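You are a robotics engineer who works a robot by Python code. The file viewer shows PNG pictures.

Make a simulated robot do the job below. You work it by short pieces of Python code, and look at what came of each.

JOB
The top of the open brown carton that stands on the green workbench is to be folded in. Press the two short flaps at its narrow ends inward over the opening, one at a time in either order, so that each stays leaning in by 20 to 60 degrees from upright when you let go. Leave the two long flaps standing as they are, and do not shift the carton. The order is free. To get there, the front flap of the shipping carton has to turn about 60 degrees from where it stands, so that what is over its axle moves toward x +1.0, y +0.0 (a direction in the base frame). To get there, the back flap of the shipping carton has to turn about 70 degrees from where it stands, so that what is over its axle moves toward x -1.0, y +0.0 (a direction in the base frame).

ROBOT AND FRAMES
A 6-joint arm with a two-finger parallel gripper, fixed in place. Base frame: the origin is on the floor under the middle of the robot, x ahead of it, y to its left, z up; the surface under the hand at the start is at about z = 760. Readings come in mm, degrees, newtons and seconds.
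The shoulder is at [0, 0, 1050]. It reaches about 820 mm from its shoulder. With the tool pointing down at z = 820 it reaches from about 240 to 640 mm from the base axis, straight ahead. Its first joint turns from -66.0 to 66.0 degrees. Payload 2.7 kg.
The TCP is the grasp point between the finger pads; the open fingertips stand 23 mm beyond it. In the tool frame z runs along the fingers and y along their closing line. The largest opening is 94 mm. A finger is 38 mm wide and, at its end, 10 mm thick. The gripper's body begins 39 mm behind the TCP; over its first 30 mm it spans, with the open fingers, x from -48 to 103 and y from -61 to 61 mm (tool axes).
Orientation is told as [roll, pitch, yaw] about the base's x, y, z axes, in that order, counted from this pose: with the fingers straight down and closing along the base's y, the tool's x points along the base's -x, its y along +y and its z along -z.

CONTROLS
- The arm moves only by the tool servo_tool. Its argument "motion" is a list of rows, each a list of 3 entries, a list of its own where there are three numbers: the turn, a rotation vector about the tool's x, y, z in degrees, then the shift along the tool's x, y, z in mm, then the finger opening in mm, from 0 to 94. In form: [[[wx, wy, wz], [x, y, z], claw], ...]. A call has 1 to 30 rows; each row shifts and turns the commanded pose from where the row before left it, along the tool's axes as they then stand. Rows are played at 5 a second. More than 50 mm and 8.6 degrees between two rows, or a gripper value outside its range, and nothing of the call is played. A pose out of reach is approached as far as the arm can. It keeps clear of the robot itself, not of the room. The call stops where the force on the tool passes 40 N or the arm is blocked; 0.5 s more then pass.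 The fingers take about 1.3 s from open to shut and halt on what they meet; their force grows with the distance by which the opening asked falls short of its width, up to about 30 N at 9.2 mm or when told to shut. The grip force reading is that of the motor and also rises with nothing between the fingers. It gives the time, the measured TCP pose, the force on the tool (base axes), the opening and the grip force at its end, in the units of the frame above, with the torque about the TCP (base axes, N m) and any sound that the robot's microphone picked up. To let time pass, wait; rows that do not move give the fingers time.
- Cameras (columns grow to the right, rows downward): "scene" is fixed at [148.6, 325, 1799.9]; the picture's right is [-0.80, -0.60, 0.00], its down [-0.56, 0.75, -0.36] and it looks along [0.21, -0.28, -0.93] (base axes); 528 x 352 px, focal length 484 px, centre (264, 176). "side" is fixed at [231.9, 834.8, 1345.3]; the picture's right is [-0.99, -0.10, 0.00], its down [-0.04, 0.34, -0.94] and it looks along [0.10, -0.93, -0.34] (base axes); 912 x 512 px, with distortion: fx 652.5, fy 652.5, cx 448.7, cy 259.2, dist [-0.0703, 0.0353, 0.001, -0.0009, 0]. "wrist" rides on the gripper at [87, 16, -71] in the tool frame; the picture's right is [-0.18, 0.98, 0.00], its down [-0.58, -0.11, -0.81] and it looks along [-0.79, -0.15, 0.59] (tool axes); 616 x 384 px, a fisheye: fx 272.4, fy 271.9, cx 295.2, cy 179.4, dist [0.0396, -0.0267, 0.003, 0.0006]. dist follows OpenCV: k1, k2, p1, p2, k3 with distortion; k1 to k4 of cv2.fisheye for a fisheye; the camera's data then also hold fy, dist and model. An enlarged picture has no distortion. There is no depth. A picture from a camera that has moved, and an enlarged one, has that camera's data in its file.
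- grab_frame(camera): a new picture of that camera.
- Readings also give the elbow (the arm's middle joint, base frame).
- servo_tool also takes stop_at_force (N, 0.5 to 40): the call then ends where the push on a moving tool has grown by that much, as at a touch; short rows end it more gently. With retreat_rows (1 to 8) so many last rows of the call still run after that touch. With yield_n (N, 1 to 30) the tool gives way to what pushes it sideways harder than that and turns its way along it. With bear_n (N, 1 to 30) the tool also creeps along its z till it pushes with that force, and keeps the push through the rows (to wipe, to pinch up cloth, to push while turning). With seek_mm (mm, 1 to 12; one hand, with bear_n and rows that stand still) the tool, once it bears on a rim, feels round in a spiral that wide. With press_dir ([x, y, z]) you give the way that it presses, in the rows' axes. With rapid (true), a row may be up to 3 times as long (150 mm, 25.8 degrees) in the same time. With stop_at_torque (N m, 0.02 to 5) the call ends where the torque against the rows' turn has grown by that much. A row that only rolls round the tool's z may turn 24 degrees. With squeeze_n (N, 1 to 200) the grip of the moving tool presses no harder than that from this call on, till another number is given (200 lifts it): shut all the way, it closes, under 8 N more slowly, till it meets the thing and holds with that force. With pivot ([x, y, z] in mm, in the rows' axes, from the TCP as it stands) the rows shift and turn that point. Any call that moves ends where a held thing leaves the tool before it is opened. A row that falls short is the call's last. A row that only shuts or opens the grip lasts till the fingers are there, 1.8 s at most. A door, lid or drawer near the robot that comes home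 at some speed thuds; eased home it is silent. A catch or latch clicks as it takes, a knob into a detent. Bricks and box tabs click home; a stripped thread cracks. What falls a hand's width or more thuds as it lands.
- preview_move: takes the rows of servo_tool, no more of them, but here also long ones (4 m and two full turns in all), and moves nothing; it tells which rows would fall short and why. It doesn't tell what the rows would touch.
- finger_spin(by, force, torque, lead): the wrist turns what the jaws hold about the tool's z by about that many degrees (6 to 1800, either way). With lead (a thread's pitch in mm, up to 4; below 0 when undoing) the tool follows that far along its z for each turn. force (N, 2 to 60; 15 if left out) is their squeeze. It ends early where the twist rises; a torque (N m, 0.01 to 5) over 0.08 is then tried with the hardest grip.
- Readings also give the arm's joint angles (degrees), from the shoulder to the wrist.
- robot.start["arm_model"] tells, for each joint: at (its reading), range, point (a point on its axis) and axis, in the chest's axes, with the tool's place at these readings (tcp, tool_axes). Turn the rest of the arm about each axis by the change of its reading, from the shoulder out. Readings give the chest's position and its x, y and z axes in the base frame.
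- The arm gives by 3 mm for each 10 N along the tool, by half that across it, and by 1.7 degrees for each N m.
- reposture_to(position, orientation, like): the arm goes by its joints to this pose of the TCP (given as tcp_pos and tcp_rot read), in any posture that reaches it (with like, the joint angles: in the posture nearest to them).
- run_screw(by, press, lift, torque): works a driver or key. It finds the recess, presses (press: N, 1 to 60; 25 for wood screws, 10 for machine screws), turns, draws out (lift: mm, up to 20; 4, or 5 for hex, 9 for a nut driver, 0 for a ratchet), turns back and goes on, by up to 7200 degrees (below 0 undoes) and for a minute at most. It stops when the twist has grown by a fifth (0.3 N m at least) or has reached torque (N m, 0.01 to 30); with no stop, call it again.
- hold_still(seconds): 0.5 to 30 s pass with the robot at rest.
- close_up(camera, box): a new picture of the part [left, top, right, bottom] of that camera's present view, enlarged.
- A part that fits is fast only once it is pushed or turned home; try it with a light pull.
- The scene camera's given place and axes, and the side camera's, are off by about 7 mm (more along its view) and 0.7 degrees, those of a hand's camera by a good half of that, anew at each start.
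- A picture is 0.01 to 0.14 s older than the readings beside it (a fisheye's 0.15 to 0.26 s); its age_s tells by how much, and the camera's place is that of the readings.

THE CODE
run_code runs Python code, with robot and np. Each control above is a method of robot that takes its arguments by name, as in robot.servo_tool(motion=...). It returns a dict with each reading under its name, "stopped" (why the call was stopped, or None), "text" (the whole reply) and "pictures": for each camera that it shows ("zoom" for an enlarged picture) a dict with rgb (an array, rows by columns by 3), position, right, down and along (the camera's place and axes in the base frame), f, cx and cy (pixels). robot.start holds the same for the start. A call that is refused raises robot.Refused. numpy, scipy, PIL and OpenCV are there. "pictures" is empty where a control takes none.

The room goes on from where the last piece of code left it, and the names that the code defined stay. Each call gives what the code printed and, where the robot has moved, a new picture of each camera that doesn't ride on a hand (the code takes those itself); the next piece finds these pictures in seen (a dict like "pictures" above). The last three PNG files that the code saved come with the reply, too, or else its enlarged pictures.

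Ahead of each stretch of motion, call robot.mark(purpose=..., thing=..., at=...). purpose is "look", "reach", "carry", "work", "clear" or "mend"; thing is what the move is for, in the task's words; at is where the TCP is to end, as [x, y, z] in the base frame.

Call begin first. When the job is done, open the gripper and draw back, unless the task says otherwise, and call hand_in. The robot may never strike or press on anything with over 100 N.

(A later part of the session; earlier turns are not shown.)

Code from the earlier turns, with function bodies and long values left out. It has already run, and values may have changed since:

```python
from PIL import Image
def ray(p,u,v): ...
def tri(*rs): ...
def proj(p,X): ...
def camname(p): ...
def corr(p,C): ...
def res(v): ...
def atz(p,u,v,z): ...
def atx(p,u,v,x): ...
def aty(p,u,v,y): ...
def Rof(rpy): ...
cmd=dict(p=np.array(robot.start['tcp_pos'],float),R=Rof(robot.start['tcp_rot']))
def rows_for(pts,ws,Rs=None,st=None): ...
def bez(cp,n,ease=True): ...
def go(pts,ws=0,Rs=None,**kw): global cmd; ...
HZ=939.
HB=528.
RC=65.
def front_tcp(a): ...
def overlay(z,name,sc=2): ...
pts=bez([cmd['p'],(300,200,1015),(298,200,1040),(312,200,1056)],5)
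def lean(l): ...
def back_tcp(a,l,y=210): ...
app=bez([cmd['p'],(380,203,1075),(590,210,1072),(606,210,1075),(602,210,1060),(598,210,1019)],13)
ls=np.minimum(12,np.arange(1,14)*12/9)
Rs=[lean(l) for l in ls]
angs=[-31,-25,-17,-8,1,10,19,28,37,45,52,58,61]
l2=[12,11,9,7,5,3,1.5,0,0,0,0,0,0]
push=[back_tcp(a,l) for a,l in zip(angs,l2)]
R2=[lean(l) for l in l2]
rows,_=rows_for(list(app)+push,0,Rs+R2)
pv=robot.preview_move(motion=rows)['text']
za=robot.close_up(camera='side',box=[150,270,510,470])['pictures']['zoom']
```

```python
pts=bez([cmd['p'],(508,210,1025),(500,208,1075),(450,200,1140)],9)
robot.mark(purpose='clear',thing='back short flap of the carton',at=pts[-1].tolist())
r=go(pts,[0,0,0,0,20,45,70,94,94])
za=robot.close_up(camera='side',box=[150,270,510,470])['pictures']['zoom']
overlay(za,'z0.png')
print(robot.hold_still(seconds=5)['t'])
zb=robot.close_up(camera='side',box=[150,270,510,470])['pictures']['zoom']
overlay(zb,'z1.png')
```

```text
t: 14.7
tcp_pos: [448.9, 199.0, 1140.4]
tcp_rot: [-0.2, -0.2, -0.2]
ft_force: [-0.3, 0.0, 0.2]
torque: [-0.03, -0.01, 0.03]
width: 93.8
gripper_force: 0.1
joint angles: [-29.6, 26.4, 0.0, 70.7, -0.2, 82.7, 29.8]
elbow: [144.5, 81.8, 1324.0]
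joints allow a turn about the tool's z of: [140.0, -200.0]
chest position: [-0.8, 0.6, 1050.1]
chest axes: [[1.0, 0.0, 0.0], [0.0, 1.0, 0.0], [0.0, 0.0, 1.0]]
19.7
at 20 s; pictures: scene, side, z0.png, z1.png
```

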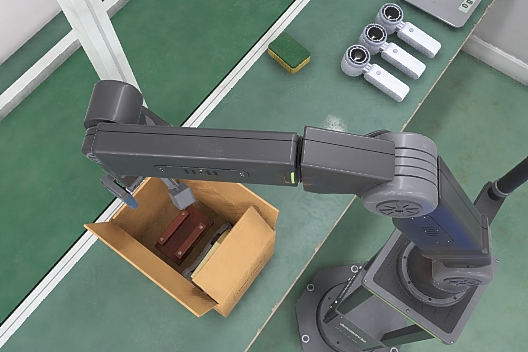

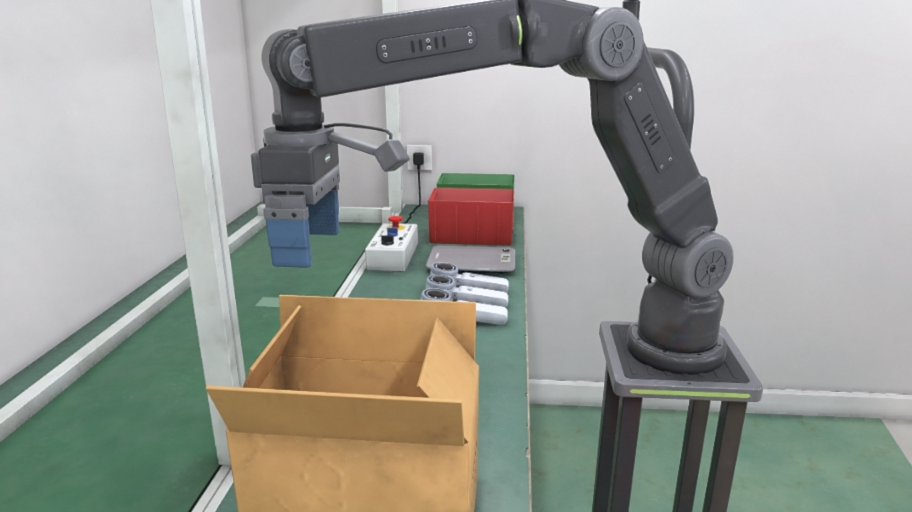

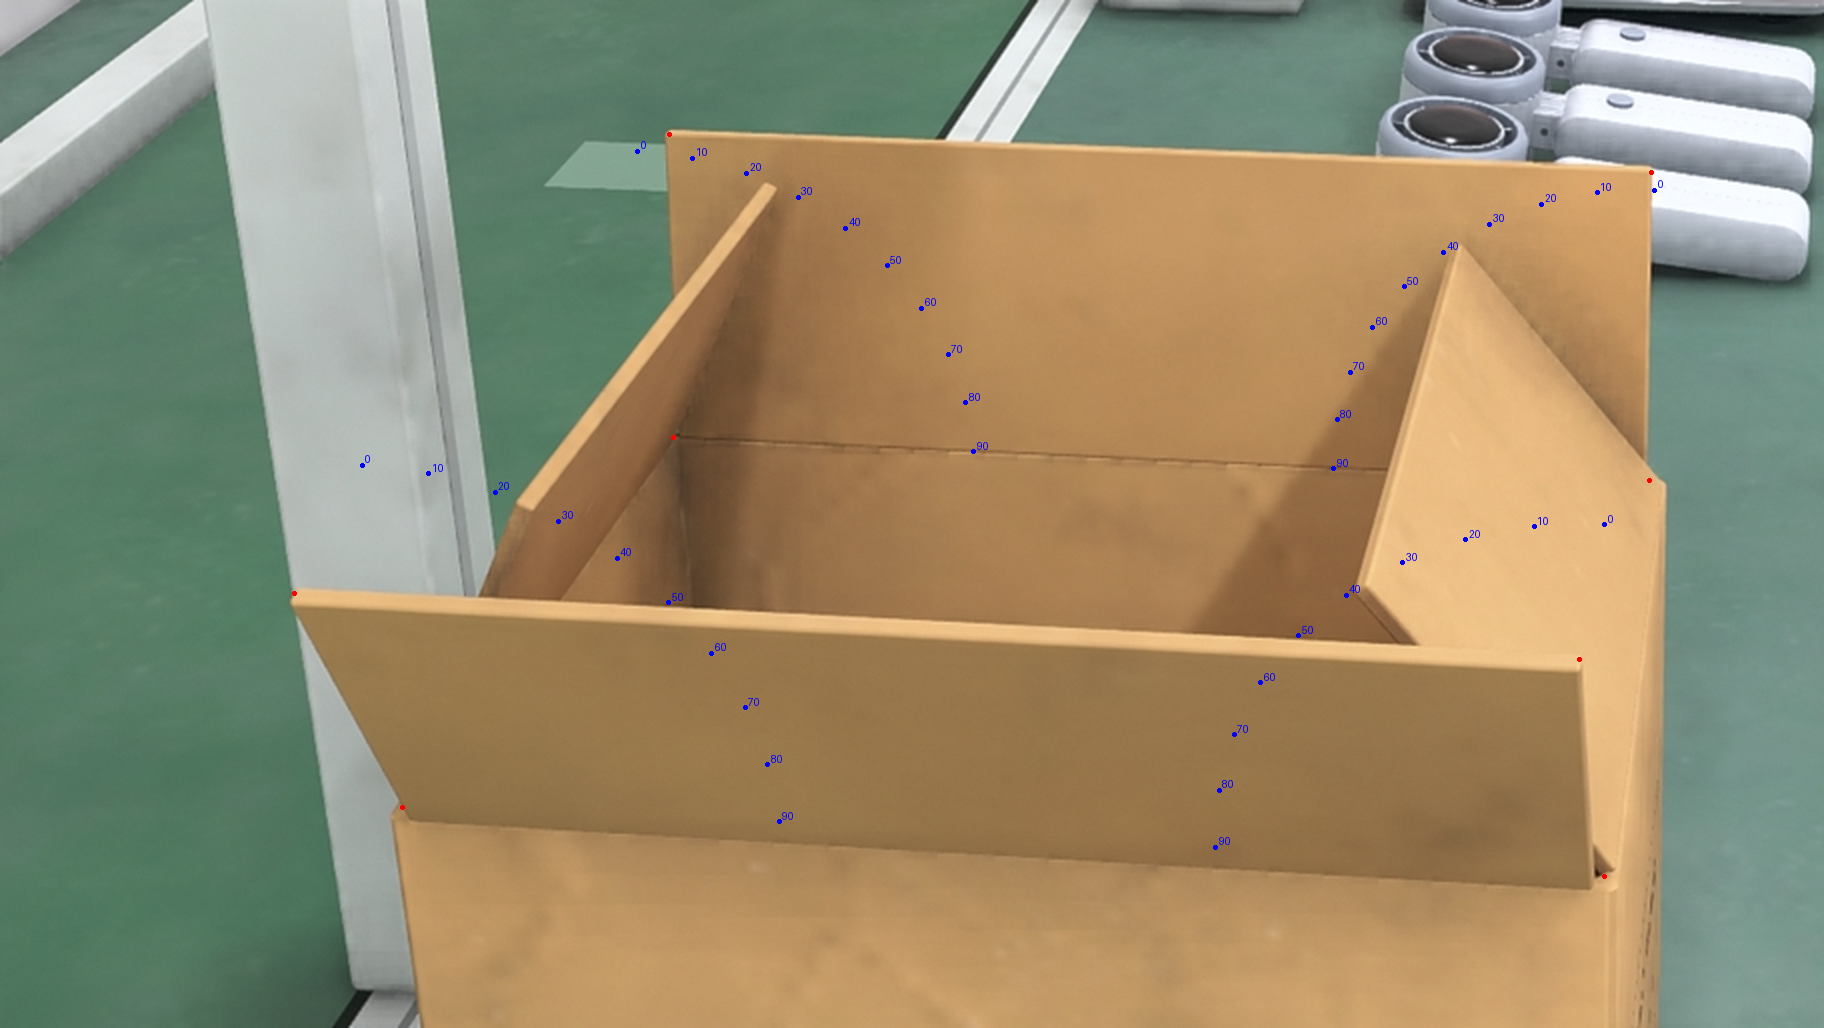

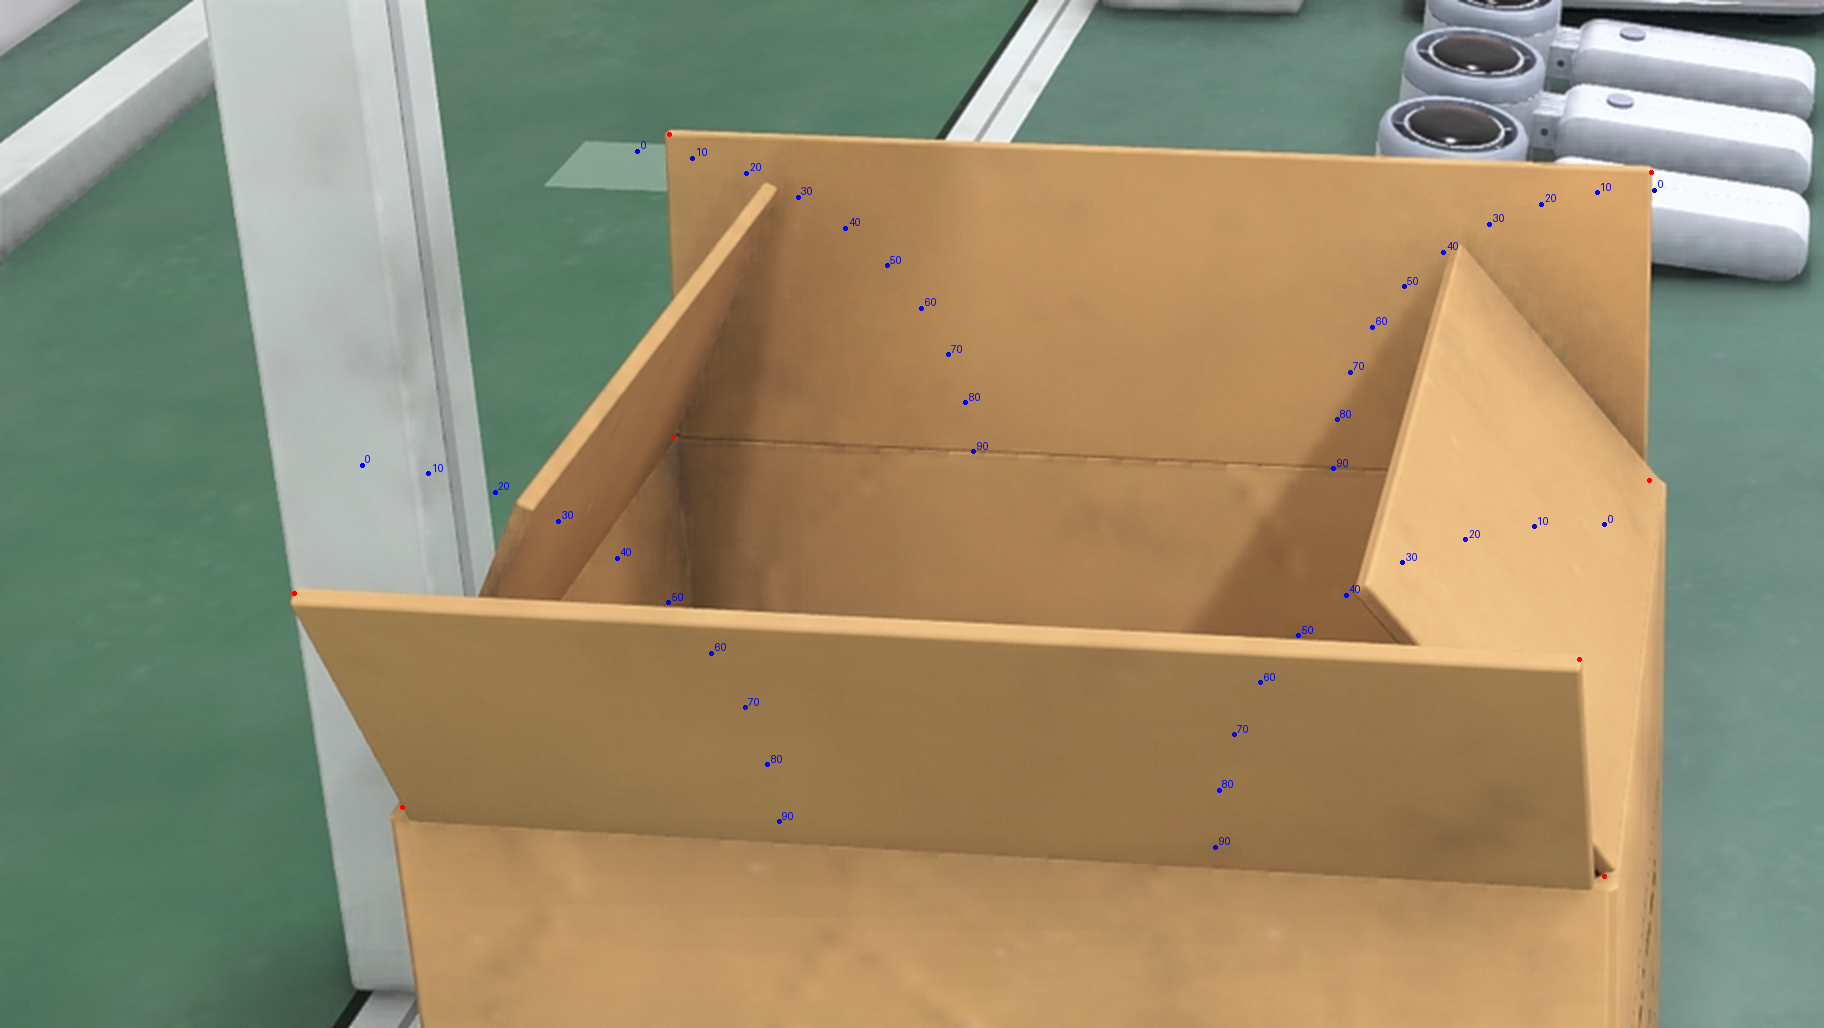

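```python
m1=robot.close_up(camera='side',box=[220,295,340,400])['pictures']['zoom']
m2=robot.close_up(camera='wrist',box=[150,0,480,150])['pictures']['zoom']
m3=robot.close_up(camera='scene',box=[80,165,180,250])['pictures']['zoom']
for i,z in enumerate([m1,m2,m3]):
    overlay(z,f'z{i}.png')
```

```text
at 20 s; pictures: z0.png, z1.png, z2.png
```

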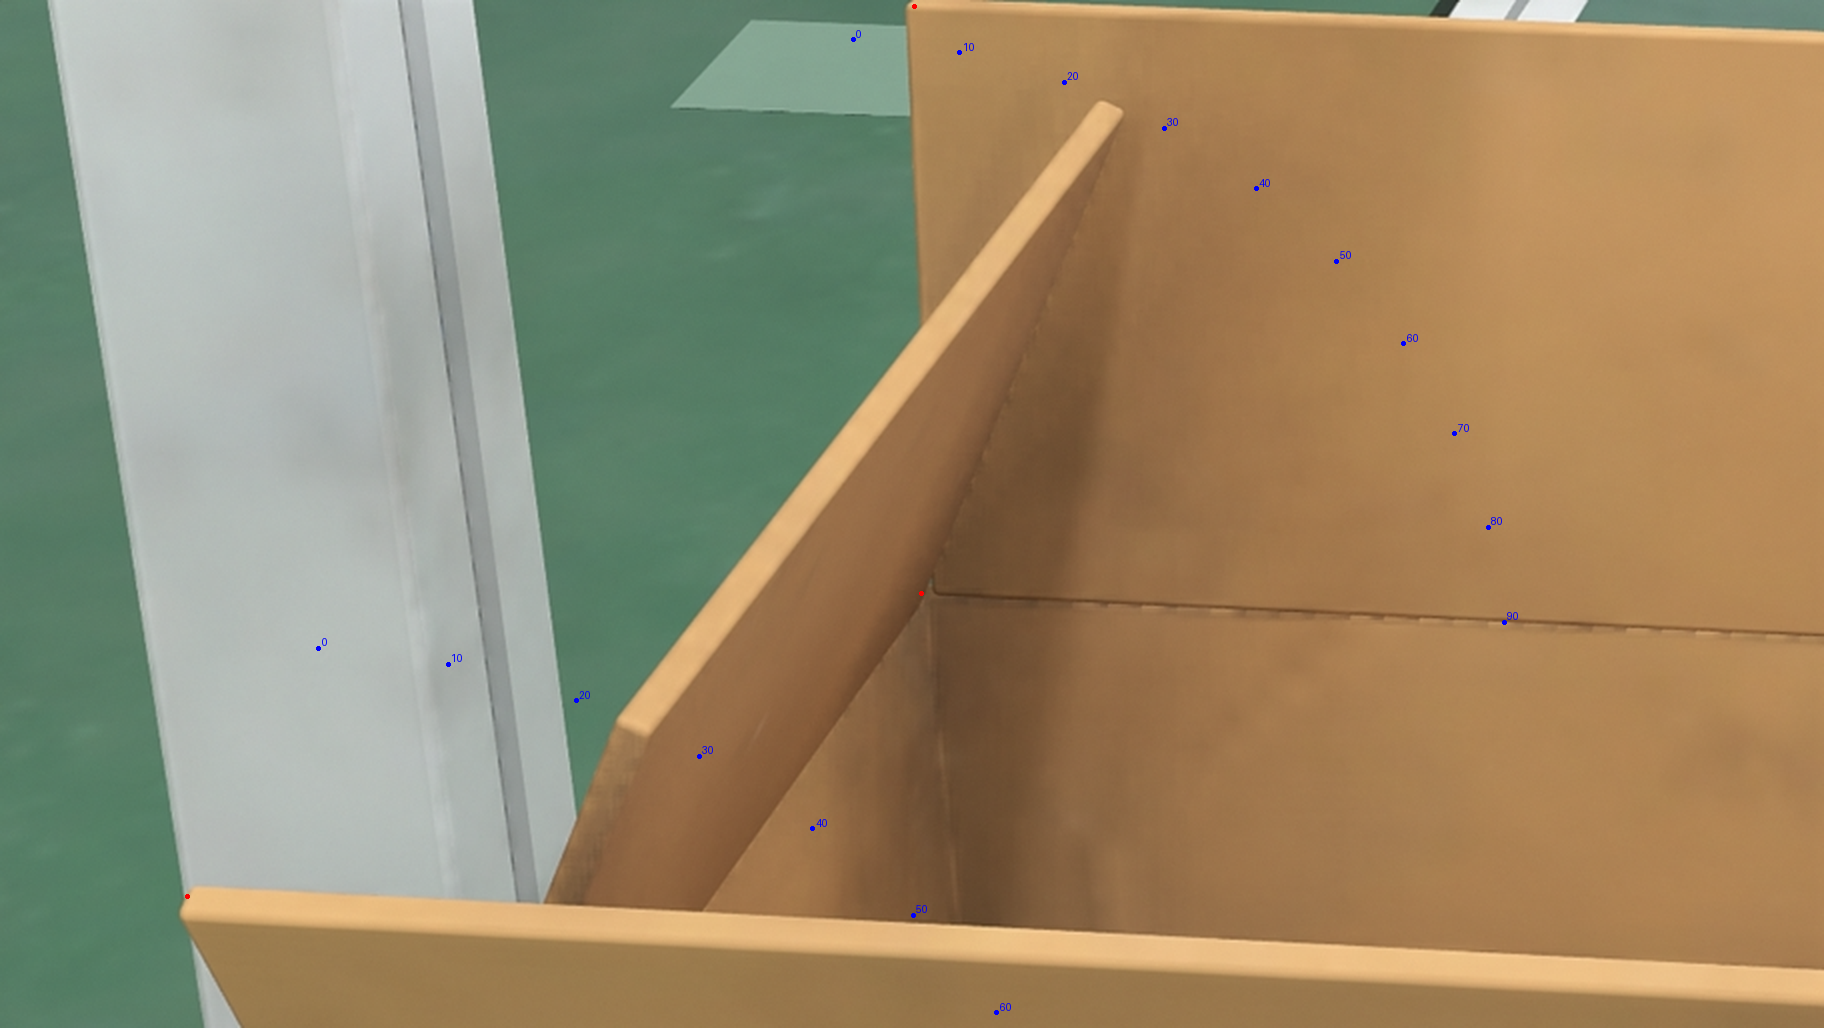

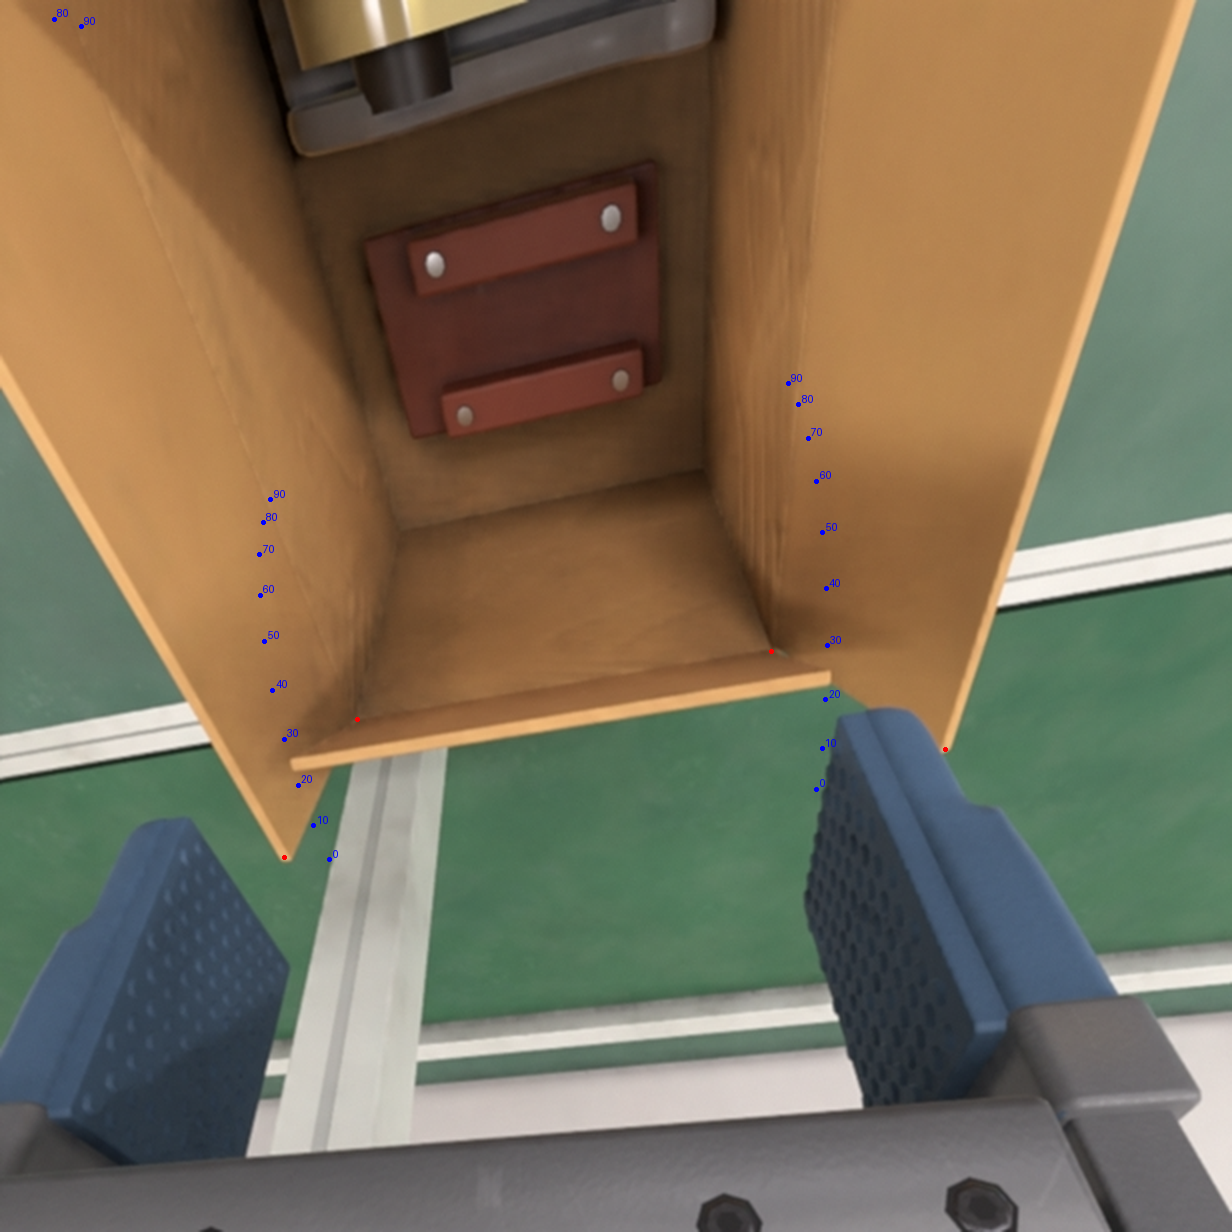

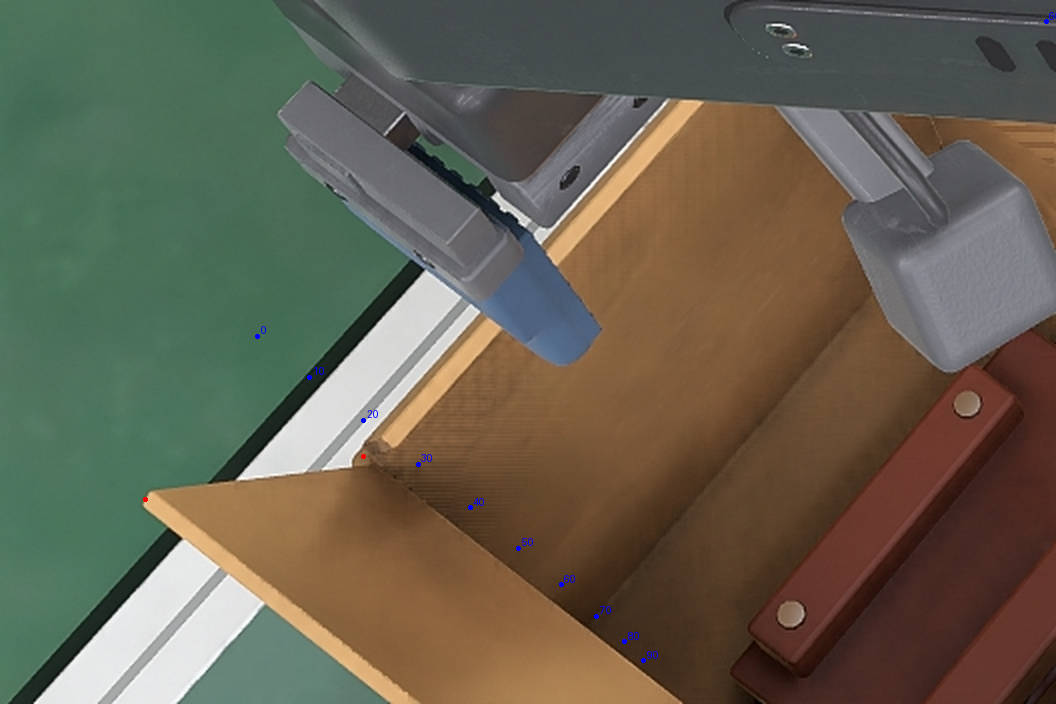

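```python
for a,b,y in [((617,720),(545,902),279.5),((1123,112),(925,592),120.3)]:
    A=aty(m1,a[0]/2,a[1]/2,y);B=aty(m1,b[0]/2,b[1]/2,y)
    print('back',np.degrees(np.arctan2(B[0]-A[0],A[2]-B[2])))
A=aty(zb,1461/2,244/2,120.3);B=aty(zb,1645/2,458/2,120.3);print('front',np.degrees(np.arctan2(A[0]-B[0],A[2]-B[2])))
```

```text
back 24.99933893778148
back 24.9364430168551
front 38.74709141530118
at 20 s; pictures: none, as the robot has not moved
```

Request:
hand_in()

```text
Handed in.
```

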